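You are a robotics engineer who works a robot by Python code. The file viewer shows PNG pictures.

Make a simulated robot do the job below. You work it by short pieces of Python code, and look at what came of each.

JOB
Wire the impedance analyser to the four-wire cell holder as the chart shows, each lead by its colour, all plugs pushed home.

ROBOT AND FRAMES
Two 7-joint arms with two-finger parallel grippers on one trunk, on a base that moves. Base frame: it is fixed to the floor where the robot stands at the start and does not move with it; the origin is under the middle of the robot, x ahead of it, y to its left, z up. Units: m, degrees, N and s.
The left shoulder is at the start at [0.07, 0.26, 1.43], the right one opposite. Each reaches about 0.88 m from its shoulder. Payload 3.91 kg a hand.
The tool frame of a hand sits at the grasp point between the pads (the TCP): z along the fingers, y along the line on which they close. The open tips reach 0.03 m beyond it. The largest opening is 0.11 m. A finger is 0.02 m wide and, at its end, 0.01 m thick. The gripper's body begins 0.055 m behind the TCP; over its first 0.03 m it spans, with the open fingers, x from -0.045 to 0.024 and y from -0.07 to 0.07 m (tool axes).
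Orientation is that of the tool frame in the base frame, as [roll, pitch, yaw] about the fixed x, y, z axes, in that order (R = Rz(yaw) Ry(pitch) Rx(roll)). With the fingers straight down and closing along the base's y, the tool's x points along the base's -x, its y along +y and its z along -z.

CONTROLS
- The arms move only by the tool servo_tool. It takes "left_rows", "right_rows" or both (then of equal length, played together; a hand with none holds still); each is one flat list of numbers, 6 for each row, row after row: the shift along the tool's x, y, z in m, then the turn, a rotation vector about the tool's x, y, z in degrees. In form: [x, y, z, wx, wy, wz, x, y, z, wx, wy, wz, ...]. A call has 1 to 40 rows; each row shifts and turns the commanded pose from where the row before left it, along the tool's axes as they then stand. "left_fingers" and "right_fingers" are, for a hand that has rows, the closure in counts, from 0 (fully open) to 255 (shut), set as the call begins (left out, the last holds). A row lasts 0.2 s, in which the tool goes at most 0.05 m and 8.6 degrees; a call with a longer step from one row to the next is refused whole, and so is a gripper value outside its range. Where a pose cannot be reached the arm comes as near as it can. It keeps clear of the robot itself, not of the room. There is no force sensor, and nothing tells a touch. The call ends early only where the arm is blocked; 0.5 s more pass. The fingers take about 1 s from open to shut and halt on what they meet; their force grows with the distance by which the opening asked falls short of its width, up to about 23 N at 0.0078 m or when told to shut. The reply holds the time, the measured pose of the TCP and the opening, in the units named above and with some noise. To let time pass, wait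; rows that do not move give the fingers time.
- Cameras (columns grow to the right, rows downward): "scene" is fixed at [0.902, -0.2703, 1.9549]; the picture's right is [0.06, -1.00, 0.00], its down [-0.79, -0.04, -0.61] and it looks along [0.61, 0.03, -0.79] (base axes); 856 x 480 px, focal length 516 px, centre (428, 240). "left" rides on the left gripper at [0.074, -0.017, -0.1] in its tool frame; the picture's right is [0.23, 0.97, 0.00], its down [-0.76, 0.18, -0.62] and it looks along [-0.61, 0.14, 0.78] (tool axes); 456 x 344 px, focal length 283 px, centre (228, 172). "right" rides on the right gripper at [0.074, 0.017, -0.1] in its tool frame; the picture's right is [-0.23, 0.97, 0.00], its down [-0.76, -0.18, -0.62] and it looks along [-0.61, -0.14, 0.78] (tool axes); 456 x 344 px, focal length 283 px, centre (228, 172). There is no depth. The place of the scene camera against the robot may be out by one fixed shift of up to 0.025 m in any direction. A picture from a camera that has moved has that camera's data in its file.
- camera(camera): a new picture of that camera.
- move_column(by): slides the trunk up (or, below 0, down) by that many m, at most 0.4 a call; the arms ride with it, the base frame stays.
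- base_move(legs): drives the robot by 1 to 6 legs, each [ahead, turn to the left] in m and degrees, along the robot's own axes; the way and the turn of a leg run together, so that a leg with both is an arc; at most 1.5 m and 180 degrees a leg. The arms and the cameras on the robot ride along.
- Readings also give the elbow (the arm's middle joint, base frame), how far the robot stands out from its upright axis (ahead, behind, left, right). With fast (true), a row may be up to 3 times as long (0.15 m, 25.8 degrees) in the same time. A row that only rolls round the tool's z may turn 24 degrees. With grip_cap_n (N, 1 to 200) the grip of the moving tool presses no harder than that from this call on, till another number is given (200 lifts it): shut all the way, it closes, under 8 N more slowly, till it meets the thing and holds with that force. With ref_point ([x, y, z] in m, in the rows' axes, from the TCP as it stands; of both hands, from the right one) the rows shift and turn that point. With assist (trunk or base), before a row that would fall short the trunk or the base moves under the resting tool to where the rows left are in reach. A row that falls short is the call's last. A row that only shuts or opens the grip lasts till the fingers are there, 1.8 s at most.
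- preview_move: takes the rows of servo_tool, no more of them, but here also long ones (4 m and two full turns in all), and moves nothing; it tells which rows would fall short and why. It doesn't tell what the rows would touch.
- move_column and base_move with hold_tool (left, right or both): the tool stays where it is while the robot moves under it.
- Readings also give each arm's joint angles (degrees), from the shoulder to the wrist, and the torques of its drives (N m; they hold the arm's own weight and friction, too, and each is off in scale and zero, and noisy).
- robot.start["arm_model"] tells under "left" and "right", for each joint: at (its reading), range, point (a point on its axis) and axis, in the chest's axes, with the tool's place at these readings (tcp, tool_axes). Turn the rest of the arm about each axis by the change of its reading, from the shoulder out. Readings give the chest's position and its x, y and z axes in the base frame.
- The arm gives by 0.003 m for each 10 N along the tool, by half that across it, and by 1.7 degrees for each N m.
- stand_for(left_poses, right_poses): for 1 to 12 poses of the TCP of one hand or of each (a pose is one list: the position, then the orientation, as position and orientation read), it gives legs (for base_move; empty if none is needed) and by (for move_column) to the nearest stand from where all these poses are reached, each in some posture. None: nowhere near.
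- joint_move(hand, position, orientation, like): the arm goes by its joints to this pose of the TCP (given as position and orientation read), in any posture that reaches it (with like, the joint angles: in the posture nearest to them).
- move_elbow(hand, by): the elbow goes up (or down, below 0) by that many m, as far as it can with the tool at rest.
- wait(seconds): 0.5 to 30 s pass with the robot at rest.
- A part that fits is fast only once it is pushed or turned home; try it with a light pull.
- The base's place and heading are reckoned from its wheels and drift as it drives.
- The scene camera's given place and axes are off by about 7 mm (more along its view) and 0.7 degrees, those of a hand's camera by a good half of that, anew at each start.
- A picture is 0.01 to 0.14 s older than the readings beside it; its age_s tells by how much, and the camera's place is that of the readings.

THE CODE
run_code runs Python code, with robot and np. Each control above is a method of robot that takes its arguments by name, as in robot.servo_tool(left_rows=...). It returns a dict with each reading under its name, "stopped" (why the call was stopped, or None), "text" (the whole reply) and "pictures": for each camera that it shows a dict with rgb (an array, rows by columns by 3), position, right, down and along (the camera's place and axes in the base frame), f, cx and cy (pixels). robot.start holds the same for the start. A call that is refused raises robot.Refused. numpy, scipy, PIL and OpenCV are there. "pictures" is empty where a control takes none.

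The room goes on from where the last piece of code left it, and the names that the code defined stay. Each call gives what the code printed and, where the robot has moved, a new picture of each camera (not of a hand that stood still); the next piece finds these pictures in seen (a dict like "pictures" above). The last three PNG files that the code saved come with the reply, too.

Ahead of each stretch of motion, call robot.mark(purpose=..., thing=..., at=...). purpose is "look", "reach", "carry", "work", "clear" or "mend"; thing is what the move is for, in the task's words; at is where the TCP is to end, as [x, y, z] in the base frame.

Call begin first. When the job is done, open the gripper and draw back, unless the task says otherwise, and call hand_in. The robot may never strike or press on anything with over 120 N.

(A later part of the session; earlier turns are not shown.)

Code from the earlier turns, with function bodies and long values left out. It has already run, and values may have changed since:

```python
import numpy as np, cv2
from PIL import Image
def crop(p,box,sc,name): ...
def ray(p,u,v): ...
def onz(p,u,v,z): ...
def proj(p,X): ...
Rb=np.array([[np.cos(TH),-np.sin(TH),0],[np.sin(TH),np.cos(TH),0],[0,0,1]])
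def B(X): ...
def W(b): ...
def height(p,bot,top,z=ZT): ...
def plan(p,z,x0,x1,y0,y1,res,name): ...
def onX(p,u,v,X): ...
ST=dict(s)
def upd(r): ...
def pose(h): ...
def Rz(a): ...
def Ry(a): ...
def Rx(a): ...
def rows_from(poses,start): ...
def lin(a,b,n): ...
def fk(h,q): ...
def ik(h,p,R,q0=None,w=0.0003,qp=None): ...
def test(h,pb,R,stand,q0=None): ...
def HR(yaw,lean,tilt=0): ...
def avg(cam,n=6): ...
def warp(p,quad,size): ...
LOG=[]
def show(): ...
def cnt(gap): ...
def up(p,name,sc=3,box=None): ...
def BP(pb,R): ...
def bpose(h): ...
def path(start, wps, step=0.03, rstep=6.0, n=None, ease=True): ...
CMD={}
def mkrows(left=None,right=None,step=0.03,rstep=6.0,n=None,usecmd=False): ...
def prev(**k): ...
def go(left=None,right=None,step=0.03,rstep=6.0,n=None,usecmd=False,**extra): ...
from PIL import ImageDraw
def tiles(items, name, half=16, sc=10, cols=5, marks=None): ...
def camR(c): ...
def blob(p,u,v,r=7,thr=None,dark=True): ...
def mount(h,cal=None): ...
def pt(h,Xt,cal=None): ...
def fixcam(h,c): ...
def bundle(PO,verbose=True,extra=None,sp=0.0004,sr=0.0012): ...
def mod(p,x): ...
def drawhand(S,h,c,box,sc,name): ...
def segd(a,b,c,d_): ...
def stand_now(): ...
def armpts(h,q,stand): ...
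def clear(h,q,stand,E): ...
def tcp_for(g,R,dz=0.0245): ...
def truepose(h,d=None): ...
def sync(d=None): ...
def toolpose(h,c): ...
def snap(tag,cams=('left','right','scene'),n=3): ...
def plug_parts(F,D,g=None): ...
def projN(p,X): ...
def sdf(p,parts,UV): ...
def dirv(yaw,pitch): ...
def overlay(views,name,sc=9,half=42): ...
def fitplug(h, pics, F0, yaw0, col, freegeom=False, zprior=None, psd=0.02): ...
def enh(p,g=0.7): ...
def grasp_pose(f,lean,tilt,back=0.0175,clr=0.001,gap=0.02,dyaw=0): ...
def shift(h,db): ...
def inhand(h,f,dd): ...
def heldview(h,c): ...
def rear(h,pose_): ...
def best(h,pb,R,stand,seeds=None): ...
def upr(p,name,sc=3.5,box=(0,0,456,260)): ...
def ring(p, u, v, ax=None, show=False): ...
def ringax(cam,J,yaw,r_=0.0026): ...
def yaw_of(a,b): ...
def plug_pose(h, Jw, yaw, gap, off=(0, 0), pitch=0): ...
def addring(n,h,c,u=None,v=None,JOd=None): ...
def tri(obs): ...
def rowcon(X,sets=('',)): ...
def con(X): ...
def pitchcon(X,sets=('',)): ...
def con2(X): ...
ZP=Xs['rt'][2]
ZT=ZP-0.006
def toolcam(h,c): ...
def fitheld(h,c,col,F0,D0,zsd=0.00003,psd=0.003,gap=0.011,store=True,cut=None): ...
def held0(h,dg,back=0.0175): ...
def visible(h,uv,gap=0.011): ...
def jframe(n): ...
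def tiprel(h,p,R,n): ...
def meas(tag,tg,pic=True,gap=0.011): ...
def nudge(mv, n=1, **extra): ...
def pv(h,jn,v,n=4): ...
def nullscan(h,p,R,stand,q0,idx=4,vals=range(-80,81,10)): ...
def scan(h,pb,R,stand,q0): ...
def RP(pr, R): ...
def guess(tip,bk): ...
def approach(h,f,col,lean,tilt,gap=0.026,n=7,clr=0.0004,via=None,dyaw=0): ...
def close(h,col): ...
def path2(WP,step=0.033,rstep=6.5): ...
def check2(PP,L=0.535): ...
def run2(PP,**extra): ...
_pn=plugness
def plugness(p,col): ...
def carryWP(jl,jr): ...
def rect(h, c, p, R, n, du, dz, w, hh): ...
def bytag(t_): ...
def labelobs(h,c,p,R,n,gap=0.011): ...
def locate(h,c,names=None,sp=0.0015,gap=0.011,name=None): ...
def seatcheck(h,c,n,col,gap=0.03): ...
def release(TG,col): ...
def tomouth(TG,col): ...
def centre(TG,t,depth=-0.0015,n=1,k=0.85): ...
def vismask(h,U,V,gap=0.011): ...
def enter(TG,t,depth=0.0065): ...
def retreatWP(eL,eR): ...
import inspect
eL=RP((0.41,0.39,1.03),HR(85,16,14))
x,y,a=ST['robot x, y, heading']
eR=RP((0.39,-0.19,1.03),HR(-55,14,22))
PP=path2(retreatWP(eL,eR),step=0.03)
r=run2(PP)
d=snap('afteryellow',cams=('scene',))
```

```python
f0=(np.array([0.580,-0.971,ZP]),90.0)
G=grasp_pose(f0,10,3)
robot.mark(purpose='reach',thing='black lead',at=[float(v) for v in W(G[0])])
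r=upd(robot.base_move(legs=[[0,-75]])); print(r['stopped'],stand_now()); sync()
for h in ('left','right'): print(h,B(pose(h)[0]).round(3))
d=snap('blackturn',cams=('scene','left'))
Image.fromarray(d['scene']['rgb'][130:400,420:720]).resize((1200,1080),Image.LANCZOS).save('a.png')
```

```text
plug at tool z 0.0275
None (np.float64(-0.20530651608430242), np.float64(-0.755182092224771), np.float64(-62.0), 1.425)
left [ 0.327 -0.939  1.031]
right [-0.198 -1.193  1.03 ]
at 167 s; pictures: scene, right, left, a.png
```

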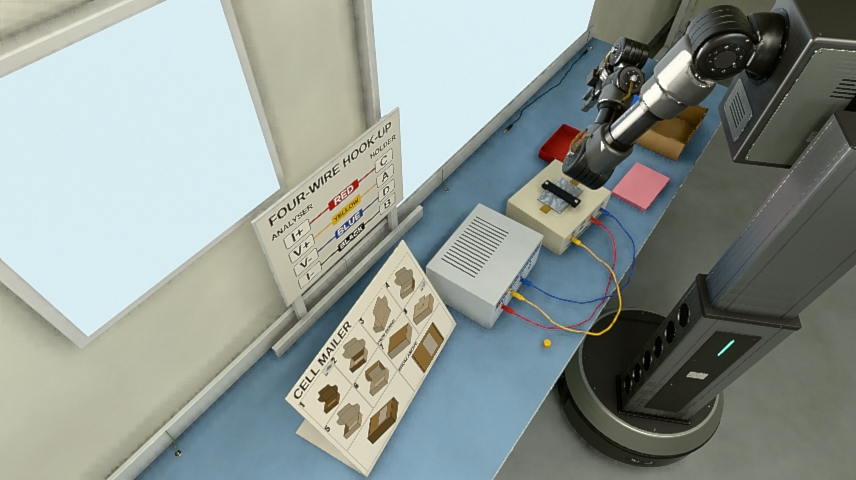

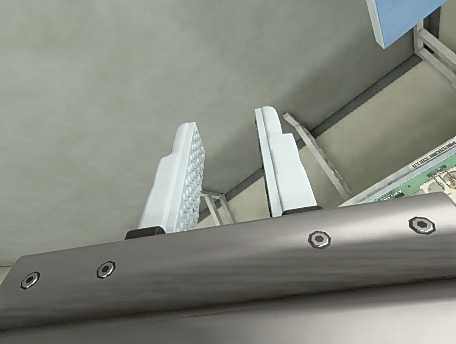

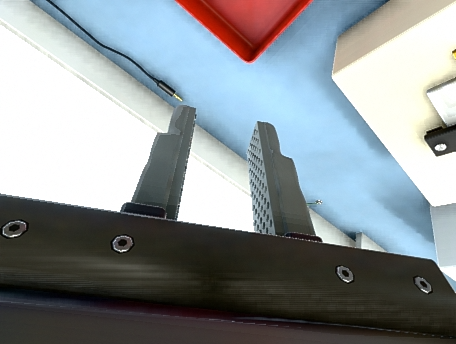

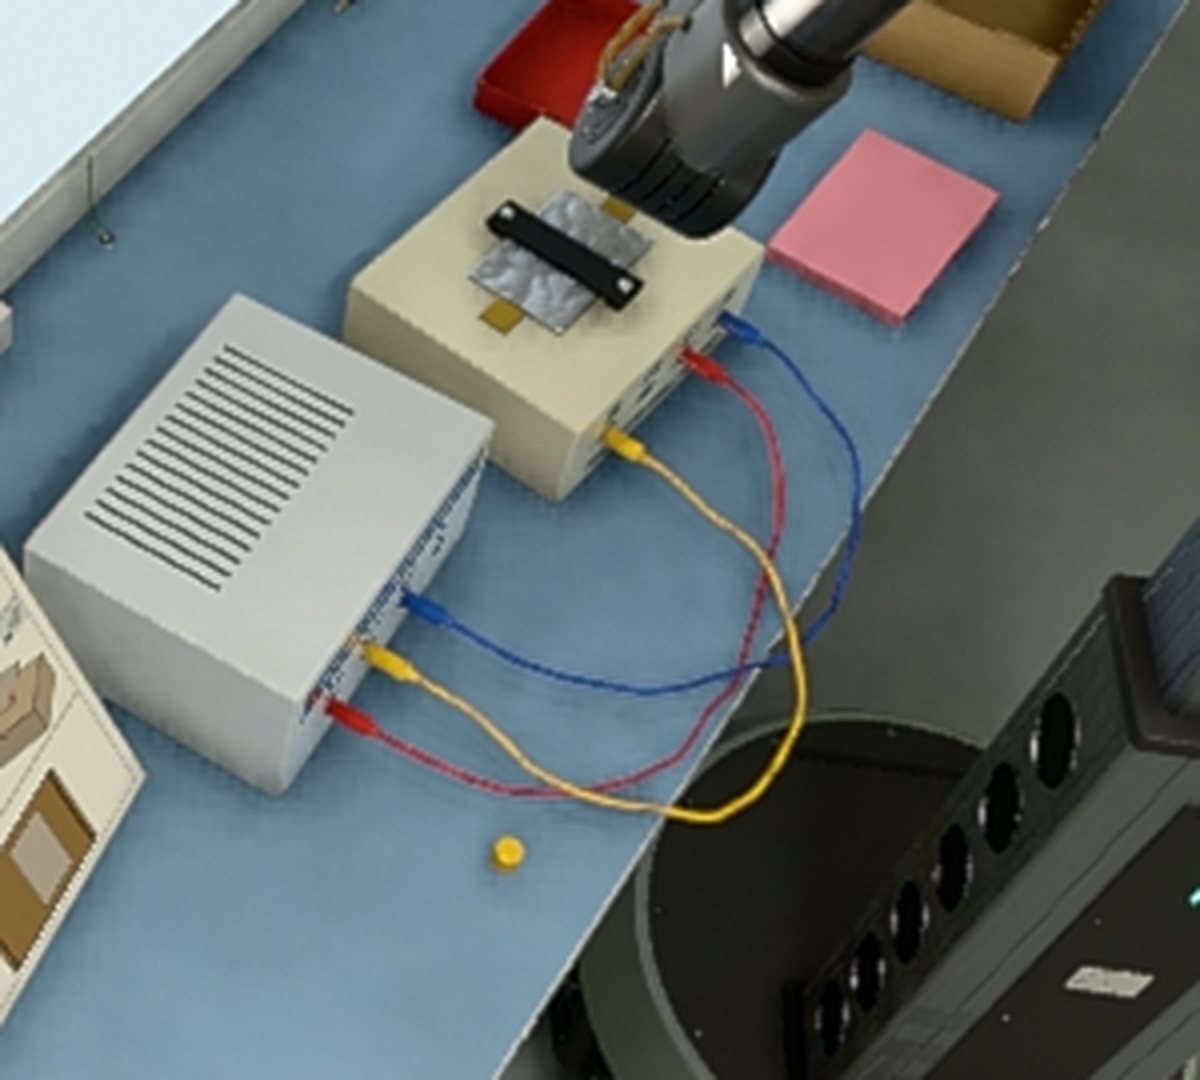

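```python
c=fixcam('left',d['left'])
Image.fromarray(d['left']['rgb'][50:130,120:220]).resize((1000,800),Image.BICUBIC).save('a.png')
print(proj(c,W(f0[0])))
```

```text
[172.0737  92.2701]
at 167 s; pictures: a.png
```

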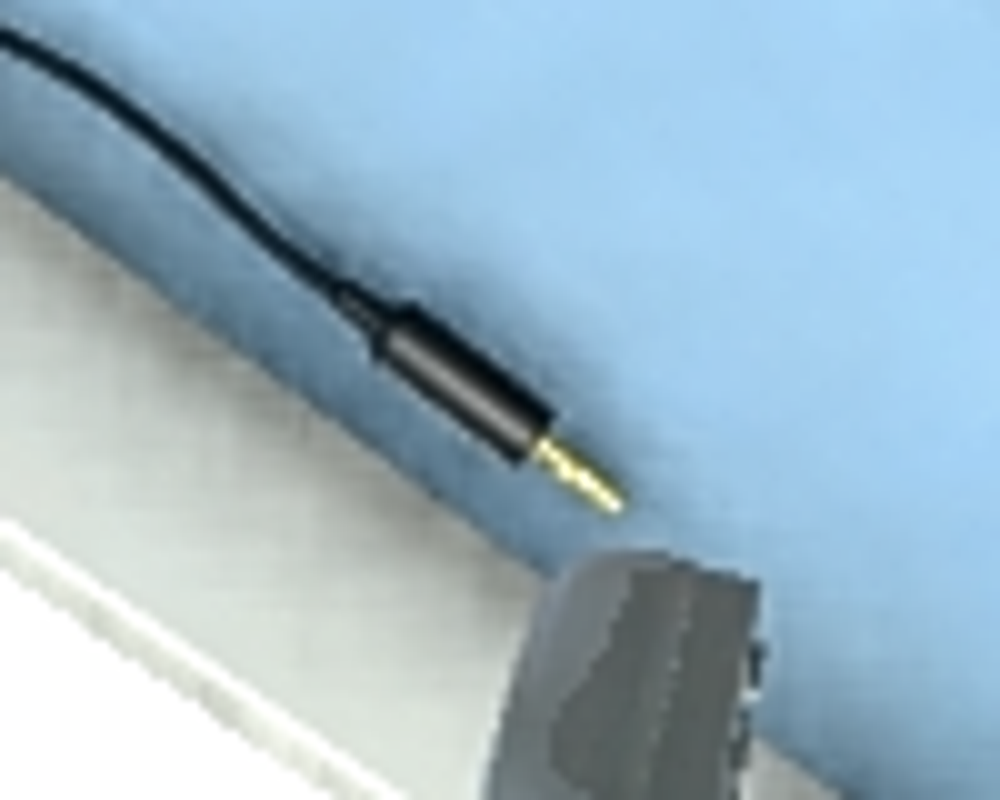

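```python
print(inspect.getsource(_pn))
a=d['left']['rgb']
for v in range(76,100,2): print(v,a[v,165])
m=plugness(d['left'],'black')
Image.fromarray((m[50:130,120:220]*255).astype(np.uint8)).resize((1000,800),Image.BICUBIC).save('b.png')
f=fitplug('left',[d['left']],f0[0],90,'black',zprior=(ZP,0.00002),psd=0.002)
overlay([(f[4][-1],W(f[0]),Rb@dirv(*f[3][3:5]))],'a.png',sc=12,half=36)
# upstand foot
for uv in [(120+0/10,50+178/10),(120+540/10,50+575/10)]:
    print(B(onz(c,uv,ZT)) if True else '')
```

```text
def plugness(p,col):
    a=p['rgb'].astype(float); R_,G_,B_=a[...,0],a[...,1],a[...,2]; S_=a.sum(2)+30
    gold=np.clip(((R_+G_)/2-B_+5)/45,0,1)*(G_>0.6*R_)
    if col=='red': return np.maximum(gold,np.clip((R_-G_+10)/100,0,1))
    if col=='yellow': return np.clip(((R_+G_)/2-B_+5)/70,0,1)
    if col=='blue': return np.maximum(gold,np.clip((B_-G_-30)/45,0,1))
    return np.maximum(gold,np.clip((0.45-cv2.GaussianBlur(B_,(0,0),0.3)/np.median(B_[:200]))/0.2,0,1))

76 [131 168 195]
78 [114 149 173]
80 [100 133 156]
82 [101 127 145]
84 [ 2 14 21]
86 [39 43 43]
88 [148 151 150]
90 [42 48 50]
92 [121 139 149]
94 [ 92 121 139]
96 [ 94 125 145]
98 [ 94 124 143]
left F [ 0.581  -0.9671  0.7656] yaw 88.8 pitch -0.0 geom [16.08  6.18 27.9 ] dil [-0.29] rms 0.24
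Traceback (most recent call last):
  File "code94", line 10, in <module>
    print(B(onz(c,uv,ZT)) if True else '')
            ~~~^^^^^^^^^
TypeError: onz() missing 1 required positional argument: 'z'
at 167 s; pictures: b.png, a.png
```

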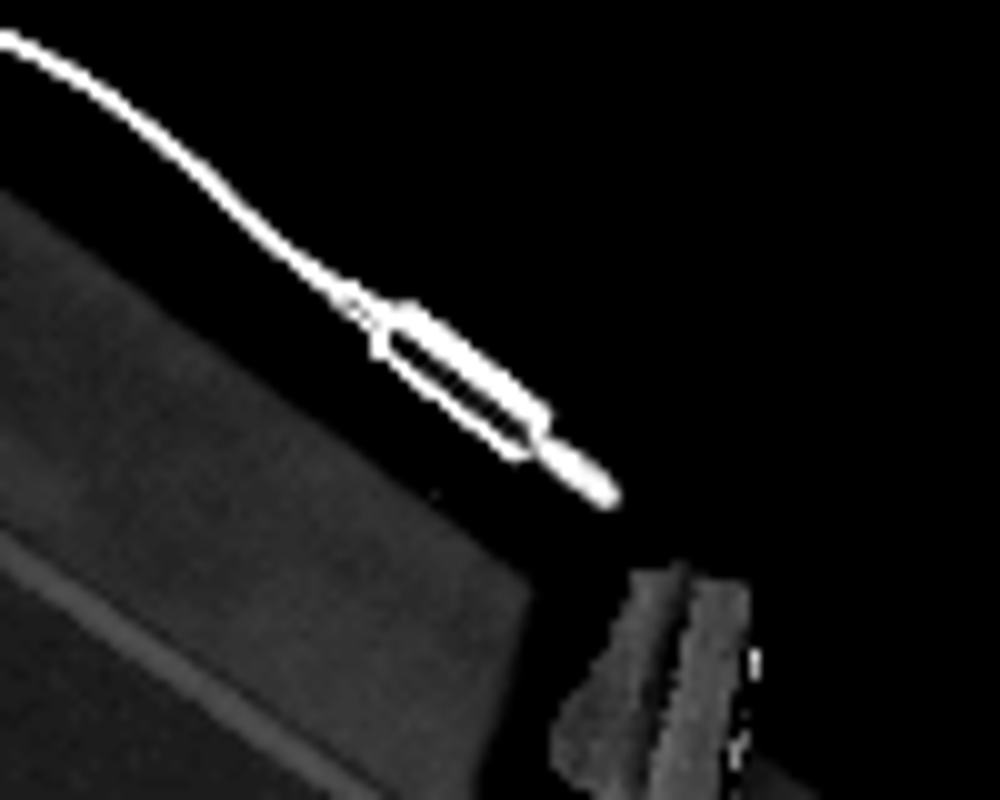

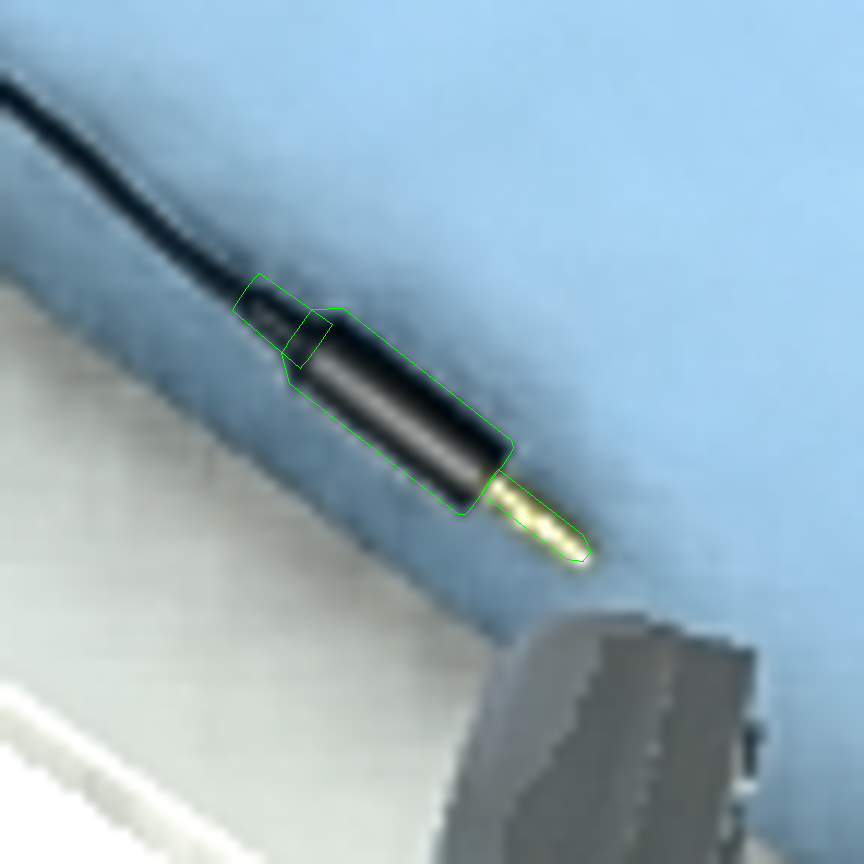

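```python
_pn2=plugness
def plugness(p,col):
    if col!='black': return _pn2(p,col)
    a=p['rgb'].astype(float); R_,G_,B_=a[...,0],a[...,1],a[...,2]
    gold=np.clip(((R_+G_)/2-B_+5)/45,0,1)*(G_>0.6*R_)
    dark=np.clip((0.45-B_/np.median(B_[:200]))/0.2,0,1)
    cl=cv2.morphologyEx(dark,cv2.MORPH_CLOSE,cv2.getStructuringElement(cv2.MORPH_ELLIPSE,(9,9)))
    grey=np.clip((22-(B_-R_))/12,0,1)
    return np.maximum(np.maximum(gold,dark),np.minimum(cl,grey))
f=fitplug('left',[d['left']],f0[0],90,'black',zprior=(ZP,0.00002),psd=0.002)
for uv in [(120+0/10,50+178/10),(120+540/10,50+575/10)]:
    print('upstand foot',B(onz(c,uv[0],uv[1],ZT)))
for uv in [(120,50+525/10),(120+410/10,50+800/10)]:
    print('upstand top',B(onz(c,uv[0],uv[1],0.82)))
st=stand_now()
G=grasp_pose(f,10,3,clr=0.0003)
print(G[0])
q=np.array(ST['left_joint angles']) if 'left_joint angles' in ST else None
print(q)
q1=test('left',G[0]+[-0.004,-0.014,0.215],G[1],st,q)
q2=test('left',G[0],G[1],(st[0],st[1],st[2],1.295),q1)
q2=test('left',G[0],G[1],(st[0],st[1],st[2],1.32),q1)
q2=test('left',G[0],G[1],(st[0],st[1],st[2],1.425),q1)
```

```text
left F [ 0.5809 -0.967   0.7656] yaw 89.0 pitch -0.0 geom [16.08  6.18 27.9 ] dil [-0.26] rms 0.18
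upstand foot [ 0.6138 -1.0587  0.7596]
upstand foot [ 0.6135 -0.9537  0.7596]
upstand top [ 0.6107 -1.0246  0.82  ]
upstand top [ 0.6085 -0.9517  0.82  ]
plug at tool z 0.0268
[ 0.5792 -0.9892  0.7919]
[  -1.3   23.3   -6.7  126.    13.9 -109.9   84.4]
left [ 44.  23.   6.  46.  19. -99. 111.] err 0.000 0.0 elb [ 0.32 -0.85  1.2 ] w5 [ 0.49 -1.01  1.18] w6 [ 0.56 -1.04  1.19]
left [ 48.  23.  10.  24.  11. -79. 116.] err 0.000 0.0 elb [ 0.32 -0.87  1.08] w5 [ 0.5  -0.99  1.  ] w6 [ 0.57 -1.02  0.98]
left [ 52.  25.   7.  11.   0. -69. 127.] err 0.004 0.9 elb [ 0.34 -0.87  1.13] w5 [ 0.5  -0.98  1.01] w6 [ 0.56 -1.02  0.98]
left [ 43.  22.   9.  10.   0. -53. 129.] err 0.041 8.3 elb [ 0.31 -0.86  1.19] w5 [ 0.47 -0.95  1.04] w6 [ 0.52 -0.99  1.  ]
at 167 s; pictures: none, as the robot has not moved
```

```python
S=d['scene']
Image.fromarray(S['rgb'][0:130,540:760]).resize((1320,780),Image.LANCZOS).save('a.png')
Image.fromarray(S['rgb'][0:480,0:430]).resize((1075,1200),Image.LANCZOS).save('b.png')
for uv in [(640,52),(660,30),(680,10)]: print(uv,B(onz(S,uv[0],uv[1],0)))
print(B(np.array(S['position'])))
print(list(LOG.keys()) if isinstance(LOG,dict) else [l.get('tag') for l in LOG])
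```

```text
(640, 52) [ 0.7013 -3.0016  0.    ]
(660, 30) [ 0.7005 -3.3398  0.    ]
(680, 10) [ 0.6892 -3.6847  0.    ]
[-0.0513  0.297   1.9549]
['mid', 'redstand', 'redhover', 'redhover2', 'redlow', 'redat', 'redgrip', 'redup', 'redcarry', 'drive2', 'plugstand', 'redpre', 'redpre2', 'red3', 'red4', 'red5', 'red6', 'red7', 'red8', 'red9', 'redrel', 'turned1', 'redC1', 'redC2', 'redC3', 'redC4', 'redrelC', 'turn_blue', 'bluehov', 'bluelow', 'blueat', 'bluegrip', 'bluedrag', 'bluehovR', 'blueat', 'bluegrip', 'blueup', 'bluepre', 'blue2', 'blue3', 'blue4', 'blue5', 'blue6', 'blue7', 'bluerel', 'turn_yel', 'yellow_low', 'yellowat', 'yellowgrip', 'yeldrag', 'yelhovR', 'yellowat', 'yellowgrip', 'yelup', 'yelpre', 'yellow2', 'yel3', 'yel4', 'yel5', 'yel6', 'yellowrel', 'afteryellow', 'blackturn']
at 167 s; pictures: a.png, b.png
```

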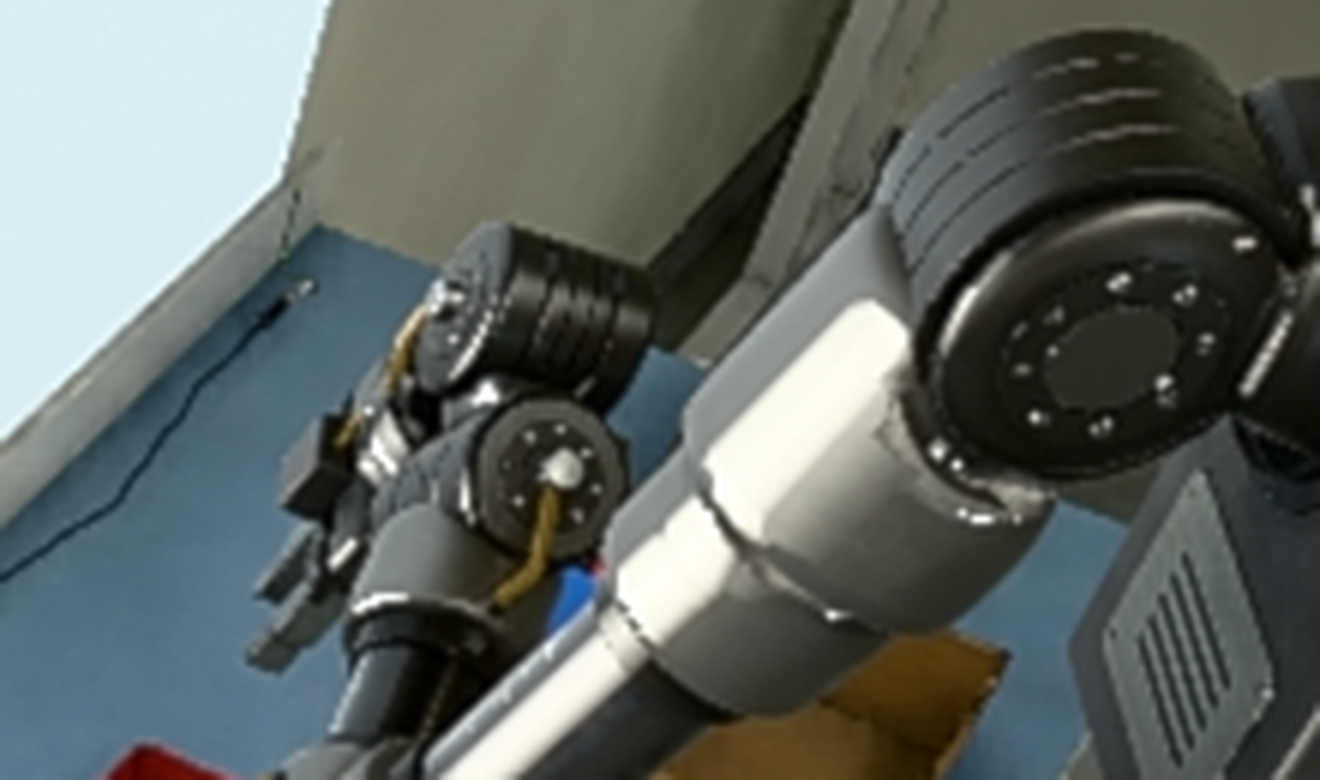

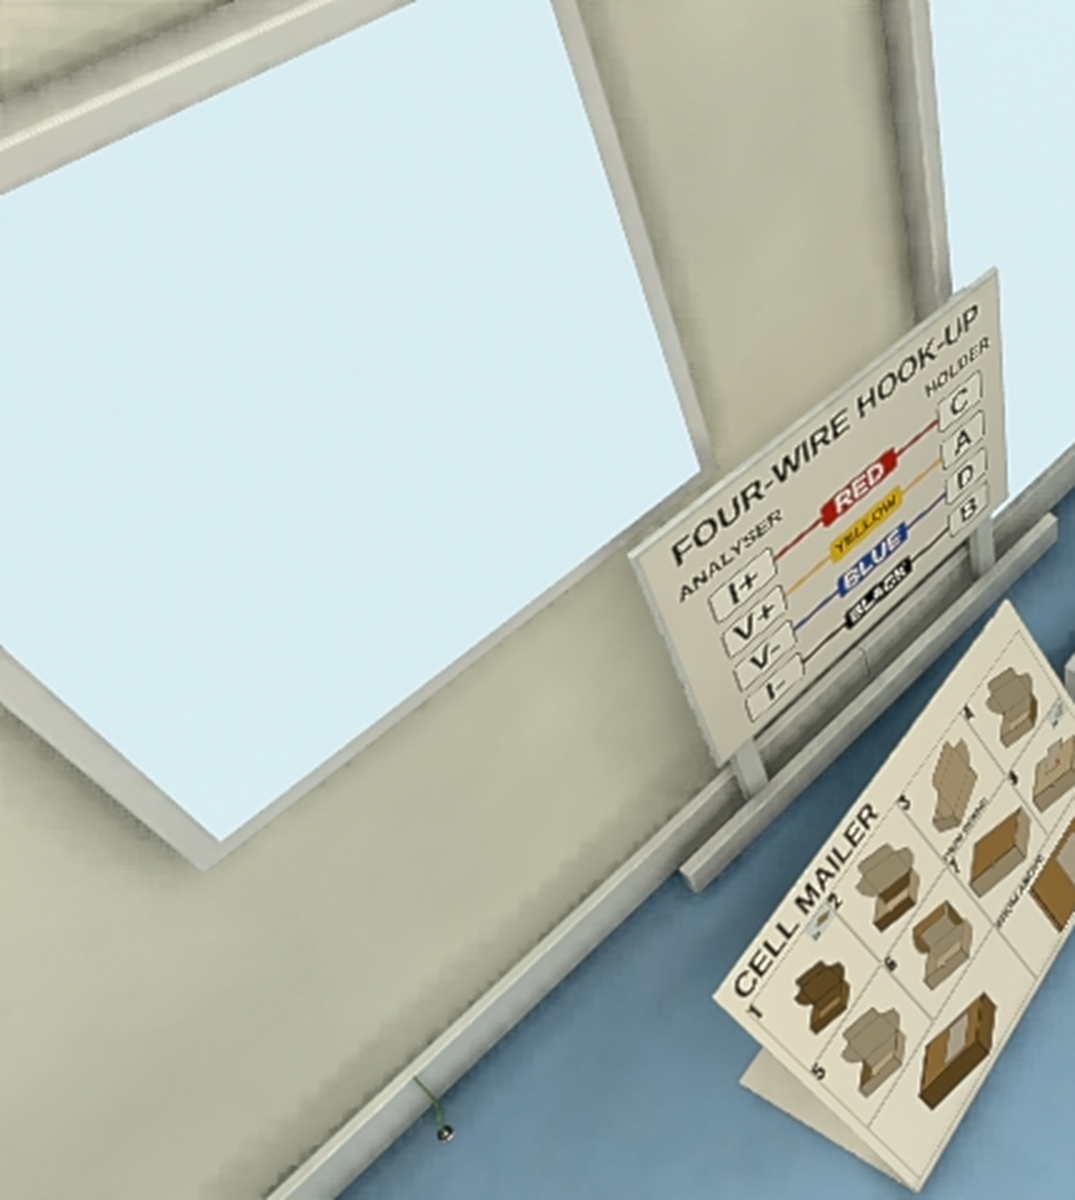

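```python
for uv in [(650.8,53),(671.7,27.5)]: print(uv,B(onz(S,uv[0],uv[1],0)))
T=[];names=[]
for i,l in enumerate(LOG):
    if l['tag'] in ('mid','redstand','redhover','redhover2','redlow','redup','redcarry','drive2','plugstand','turn_blue','bluehov','bluelow','bluedrag','blueup','turn_yel','yellow_low','yeldrag','yelup','yelhovR','bluehovR'):
        for h in ('left','right'):
            if h in l:
                im=Image.fromarray(l[h]['rgb'].astype(np.uint8)).resize((304,229)); ImageDraw.Draw(im).text((4,215),'%d %s %s'%(i,l['tag'],h),fill=(255,255,0)); T.append(np.array(im))
print(len(T))
while len(T)%5: T.append(T[0]*0)
Image.fromarray(np.vstack([np.hstack(T[i:i+5]) for i in range(0,len(T),5)])).save('a.png')
```

```text
(650.8, 53) [ 0.6397 -3.0341  0.    ]
(671.7, 27.5) [ 0.6481 -3.4204  0.    ]
38
at 167 s; pictures: a.png
```

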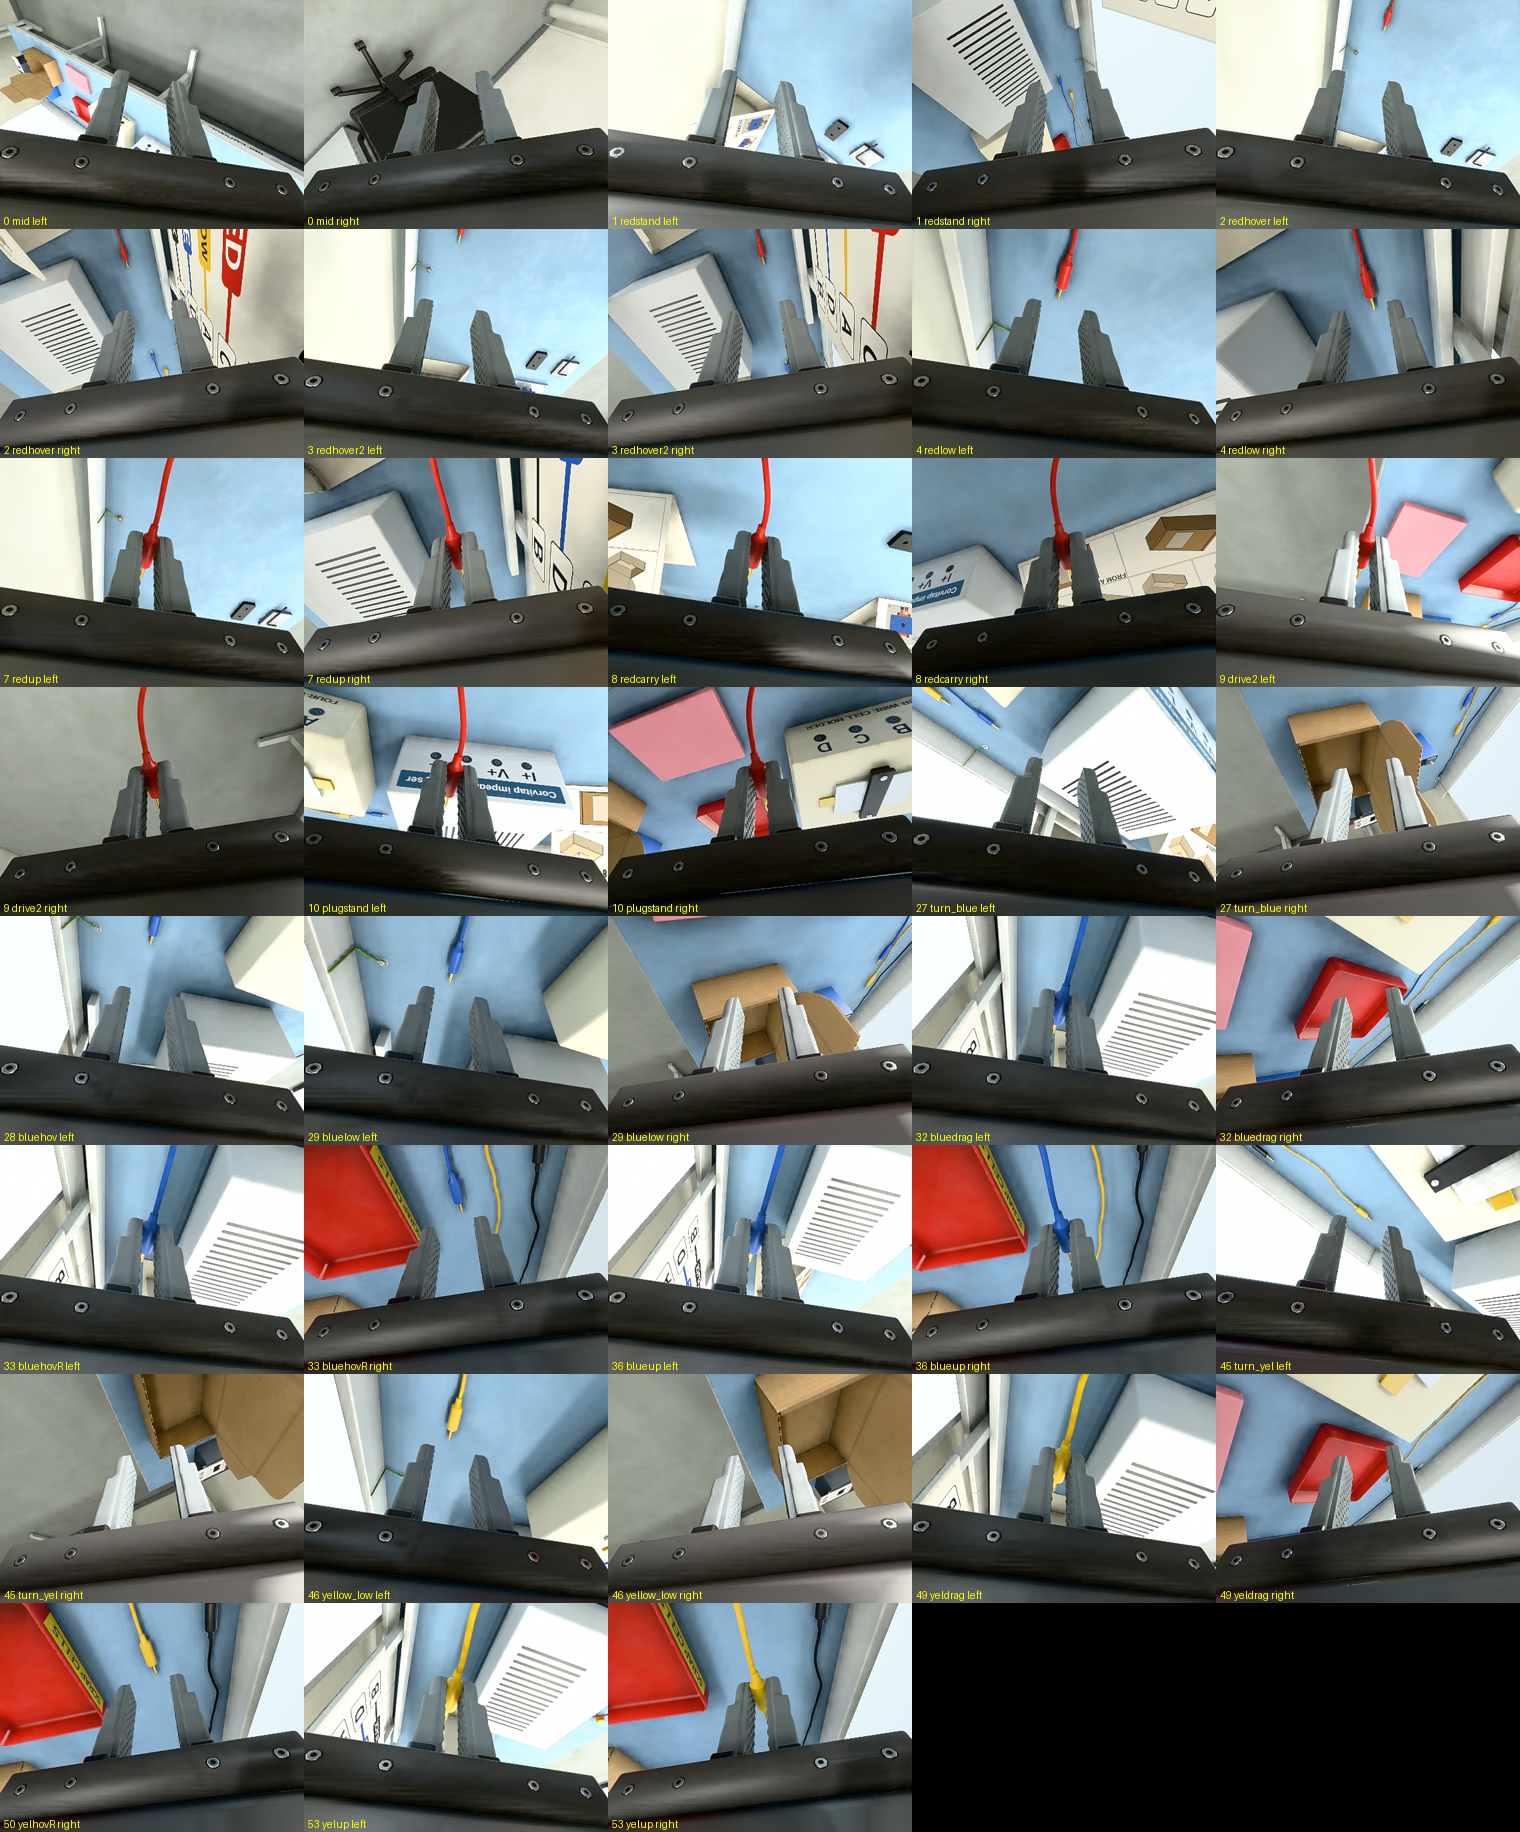

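```python
def big(i,h,box,sc):
    im=Image.fromarray(LOG[i][h]['rgb'].astype(np.uint8)).crop(box).resize(((box[2]-box[0])*sc,(box[3]-box[1])*sc),Image.BICUBIC); return np.array(im)
Image.fromarray(np.hstack([big(32,'left',(0,0,200,230),4),big(36,'left',(0,0,200,230),4)])).save('a.png')
Image.fromarray(np.hstack([big(27,'left',(100,80,380,260),4)])).save('b.png')
Image.fromarray(np.hstack([big(1,'right',(220,0,456,200),4),big(28,'left',(0,0,200,200),4)])).save('c.png')
```

```text
at 167 s; pictures: a.png, b.png, c.png
```

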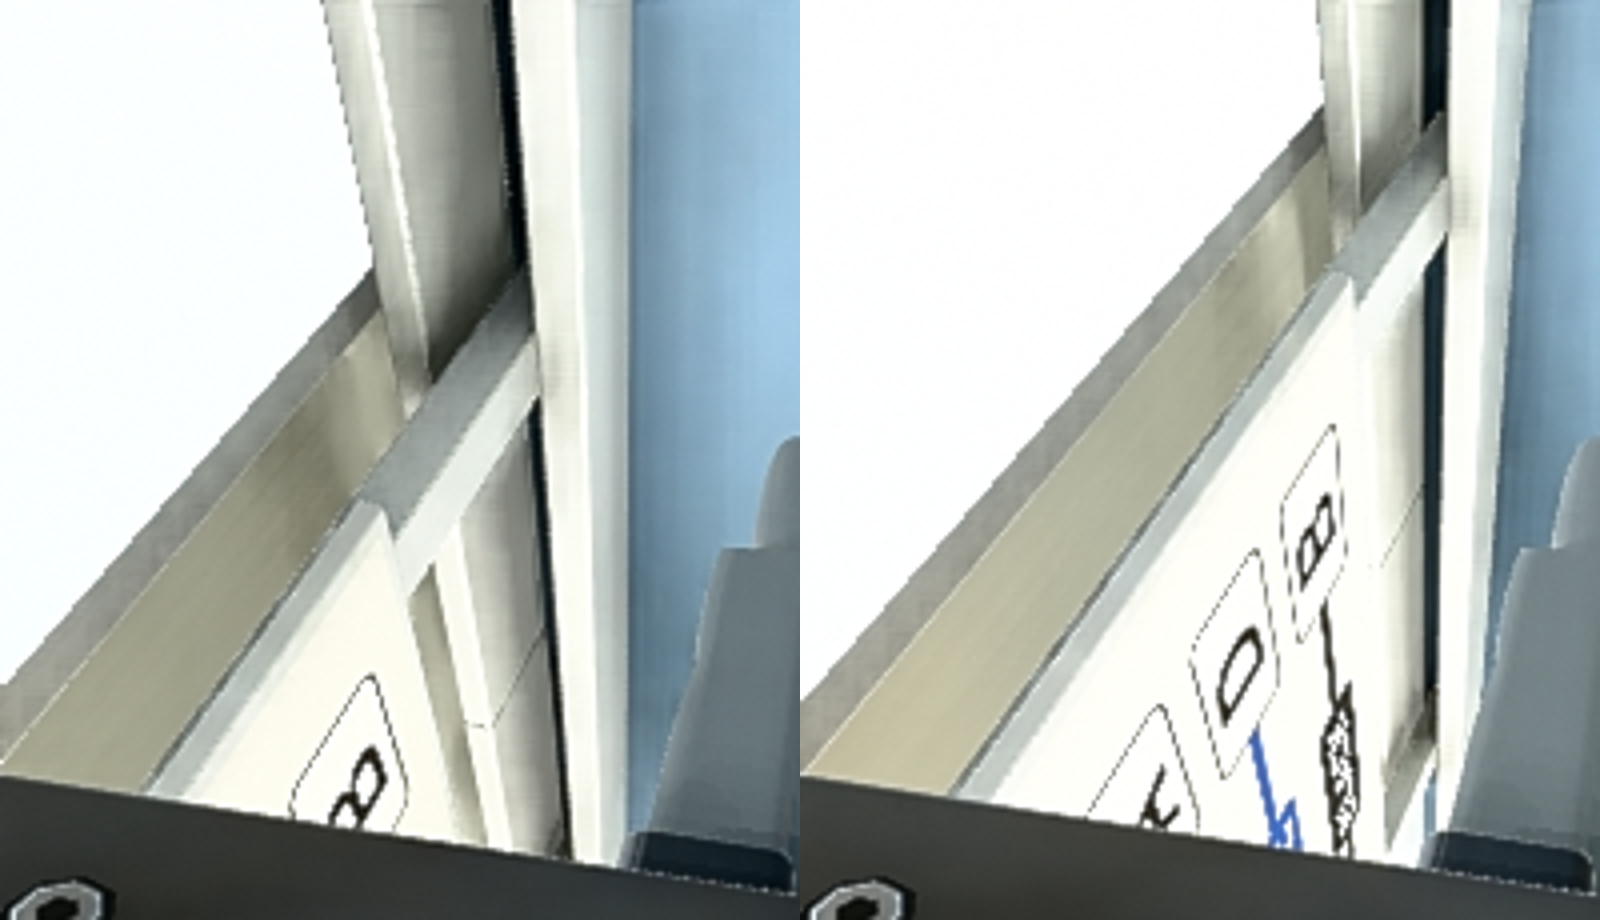

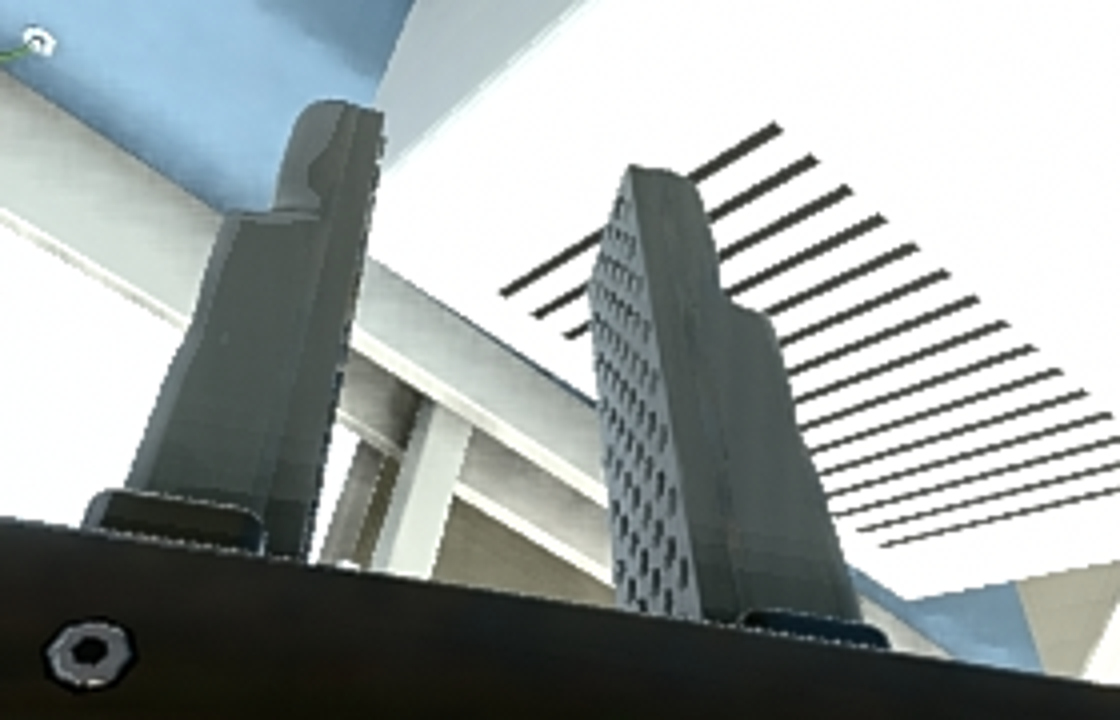

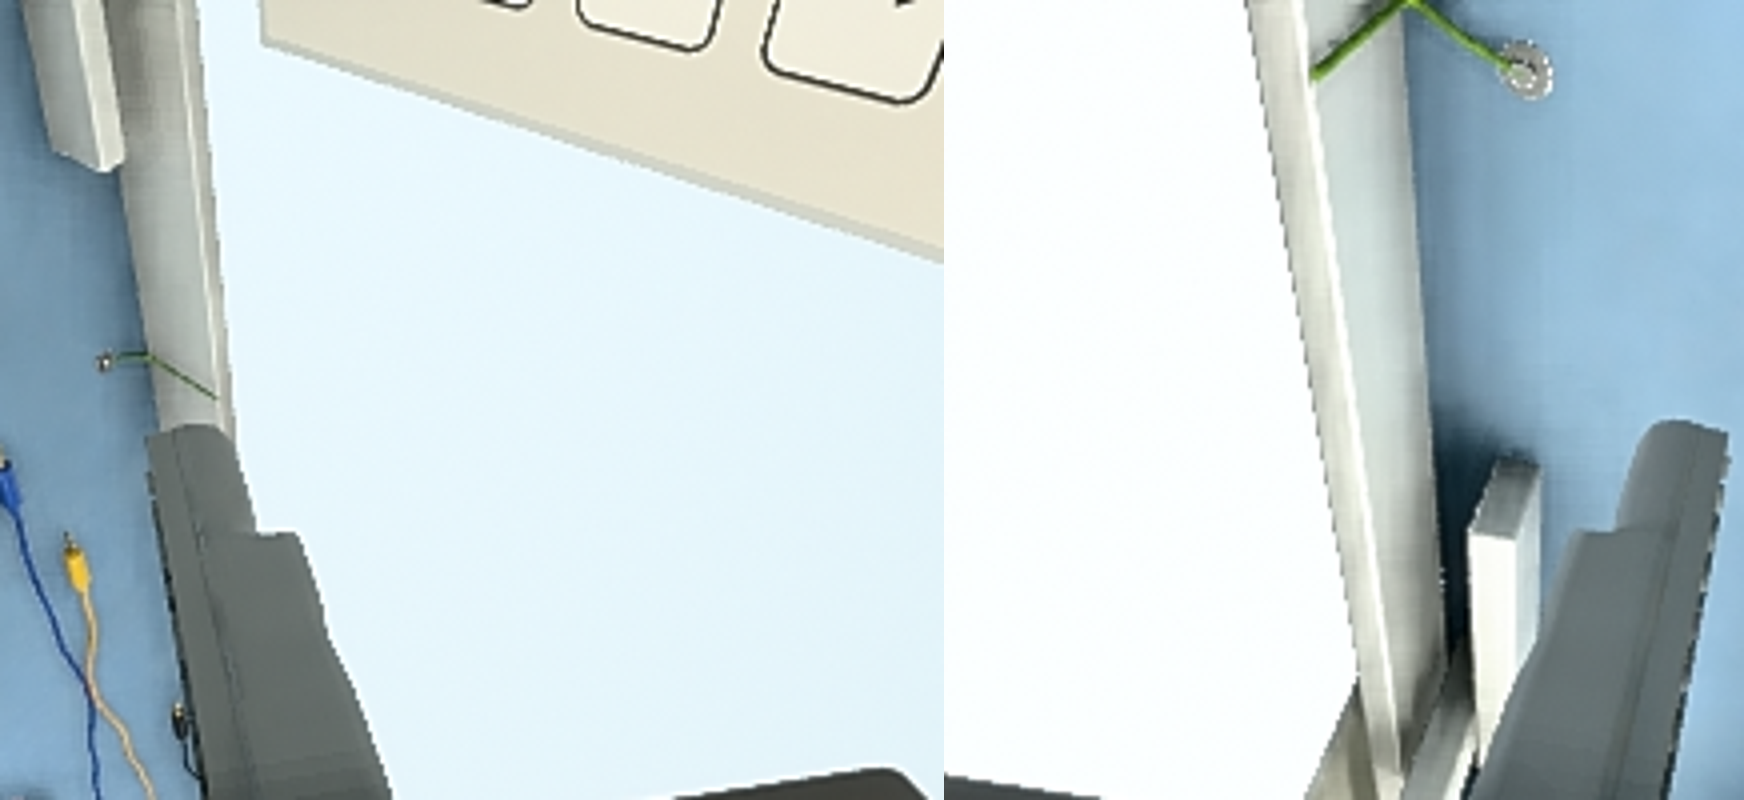

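```python
def bear(c,uvs):
    o=B(np.array(c['position'])); out=[]
    for u,v in uvs:
        dd=Rb.T@ray(c,u,v); out.append((o[:2],dd[:2]/np.linalg.norm(dd[:2])))
    return out
V={32:[(93,67),(50,115.5),(0,170.75)],36:[(130.5,26.25),(62.5,101)],27:[(190,190),(179.5,220.5)],28:[(103.5,170),(90.5,200)]}
L=[]
for i,uvs in V.items():
    b=bear(fixcam('left',LOG[i]['left']),uvs); L+=b
    print(i,[(o.round(3),round(np.degrees(np.arctan2(dd[1],dd[0])),1)) for o,dd in b])
bs=bear(S,[(372,0),(380.8,116)]); print('scene',[(o.round(3),round(np.degrees(np.arctan2(dd[1],dd[0])),1)) for o,dd in bs])
def inter(L):
    A=np.array([[-dd[1],dd[0]] for o,dd in L]); b=np.array([-dd[1]*o[0]+dd[0]*o[1] for o,dd in L]); x=np.linalg.lstsq(A,b,rcond=None)[0]; return x,((A@x-b)*1000).round(1)
print(inter(L)); print(inter(L+bs))
# gripper model, if there is one
print({k:(v if not isinstance(v,dict) else list(v)) for k,v in robot.start.items() if k not in('text','pictures','arm_model')}.keys())
print([ (l['tag'],B(l['left_pose'][0]).round(3)) for l in LOG if l['tag'] in('redgrip','bluegrip','yellowgrip') and 'left_pose' in l])
```

```text
32 [(array([ 0.474, -0.612]), np.float64(52.2)), (array([ 0.474, -0.612]), np.float64(52.2)), (array([ 0.474, -0.612]), np.float64(52.1))]
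36 [(array([ 0.476, -0.612]), np.float64(52.6)), (array([ 0.476, -0.612]), np.float64(52.2))]
27 [(array([ 0.178, -0.617]), np.float64(25.3)), (array([ 0.178, -0.617]), np.float64(25.3))]
28 [(array([ 0.513, -0.759]), np.float64(71.4)), (array([ 0.513, -0.759]), np.float64(71.5))]
scene [(array([-0.051,  0.297]), np.float64(-46.2)), (array([-0.051,  0.297]), np.float64(-46.0))]
(array([ 0.6348, -0.4031]), array([ 1.5,  1.6,  2.2,  0.4,  2.1, -1.8, -1.8, -2.2, -2.7]))
(array([ 0.6302, -0.4087]), array([ 1.8,  1.8,  2.4,  0.7,  2.3, -4.9, -4.8,  0.4, -0.1,  3.9,  0.6]))
dict_keys(['stopped', 'clock', 'left_position', 'left_orientation', 'left_finger_gap', 'left_joint angles', 'left_joint torques', 'left_elbow', 'right_position', 'right_orientation', 'right_finger_gap', 'right_joint angles', 'right_joint torques', 'right_elbow', 'trunk travel left (down, up)', 'robot x, y, heading', 'stands out', 'chest position', 'chest axes'])
[('redgrip', array([0.516, 0.267, 0.791])), ('bluegrip', array([ 0.497, -0.653,  0.791])), ('bluegrip', array([ 0.472, -0.514,  0.978])), ('yellowgrip', array([ 0.527, -0.751,  0.792])), ('yellowgrip', array([ 0.47 , -0.512,  0.965]))]
at 167 s; pictures: none, as the robot has not moved
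```

```python
l=[x for x in LOG if x['tag']=='afteryellow'][0]; print(l.keys())
def boxov(S,pz,box,sc,name,off=(0,0)):
    p,R=pz; im=Image.fromarray(S['rgb'].astype(np.uint8)).crop(box).resize(((box[2]-box[0])*sc,(box[3]-box[1])*sc),Image.BICUBIC); dr=ImageDraw.Draw(im)
    def P(v): return tuple((proj(S,p+R@np.array(v))+off-box[:2])*sc)
    for z,cl in ((-0.055,(0,255,0)),(-0.085,(255,255,0)),(-0.125,(255,0,0))):
        dr.polygon([P((x,y,z)) for x,y in ((-0.045,-.07),(0.024,-.07),(0.024,.07),(-0.045,.07))],outline=cl)
    for sy in (-1,1): dr.polygon([P((x,sy*0.015,z)) for x,z in ((-.01,.03),(.01,.03),(.01,-.055),(-.01,-.055))],outline=(0,255,255))
    dr.line([P((0,0,0)),P((0,0,-0.3))],fill=(255,0,255))
    im.save(name)
pz=l.get('left_pose')
if pz is None: pz=eL
boxov(l['scene'],pz,np.array((505,190,645,330)),8,'a.png')
l2=[x for x in LOG if x['tag']=='yellow_low'][0]; print(l2.keys())
if 'scene' in l2:
    cpx=proj(l2['scene'],l2['left_pose'][0]); print(cpx)
    boxov(l2['scene'],l2['left_pose'],np.array((int(cpx[0])-70,int(cpx[1])-115,int(cpx[0])+80,int(cpx[1])+25)),8,'b.png')
```

```text
dict_keys(['tag', 'scene', 'left_pose', 'right_pose', 'st'])
dict_keys(['tag', 'left', 'right', 'scene', 'left_pose', 'right_pose', 'st'])
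[488.728  145.3467]
at 167 s; pictures: a.png, b.png
```

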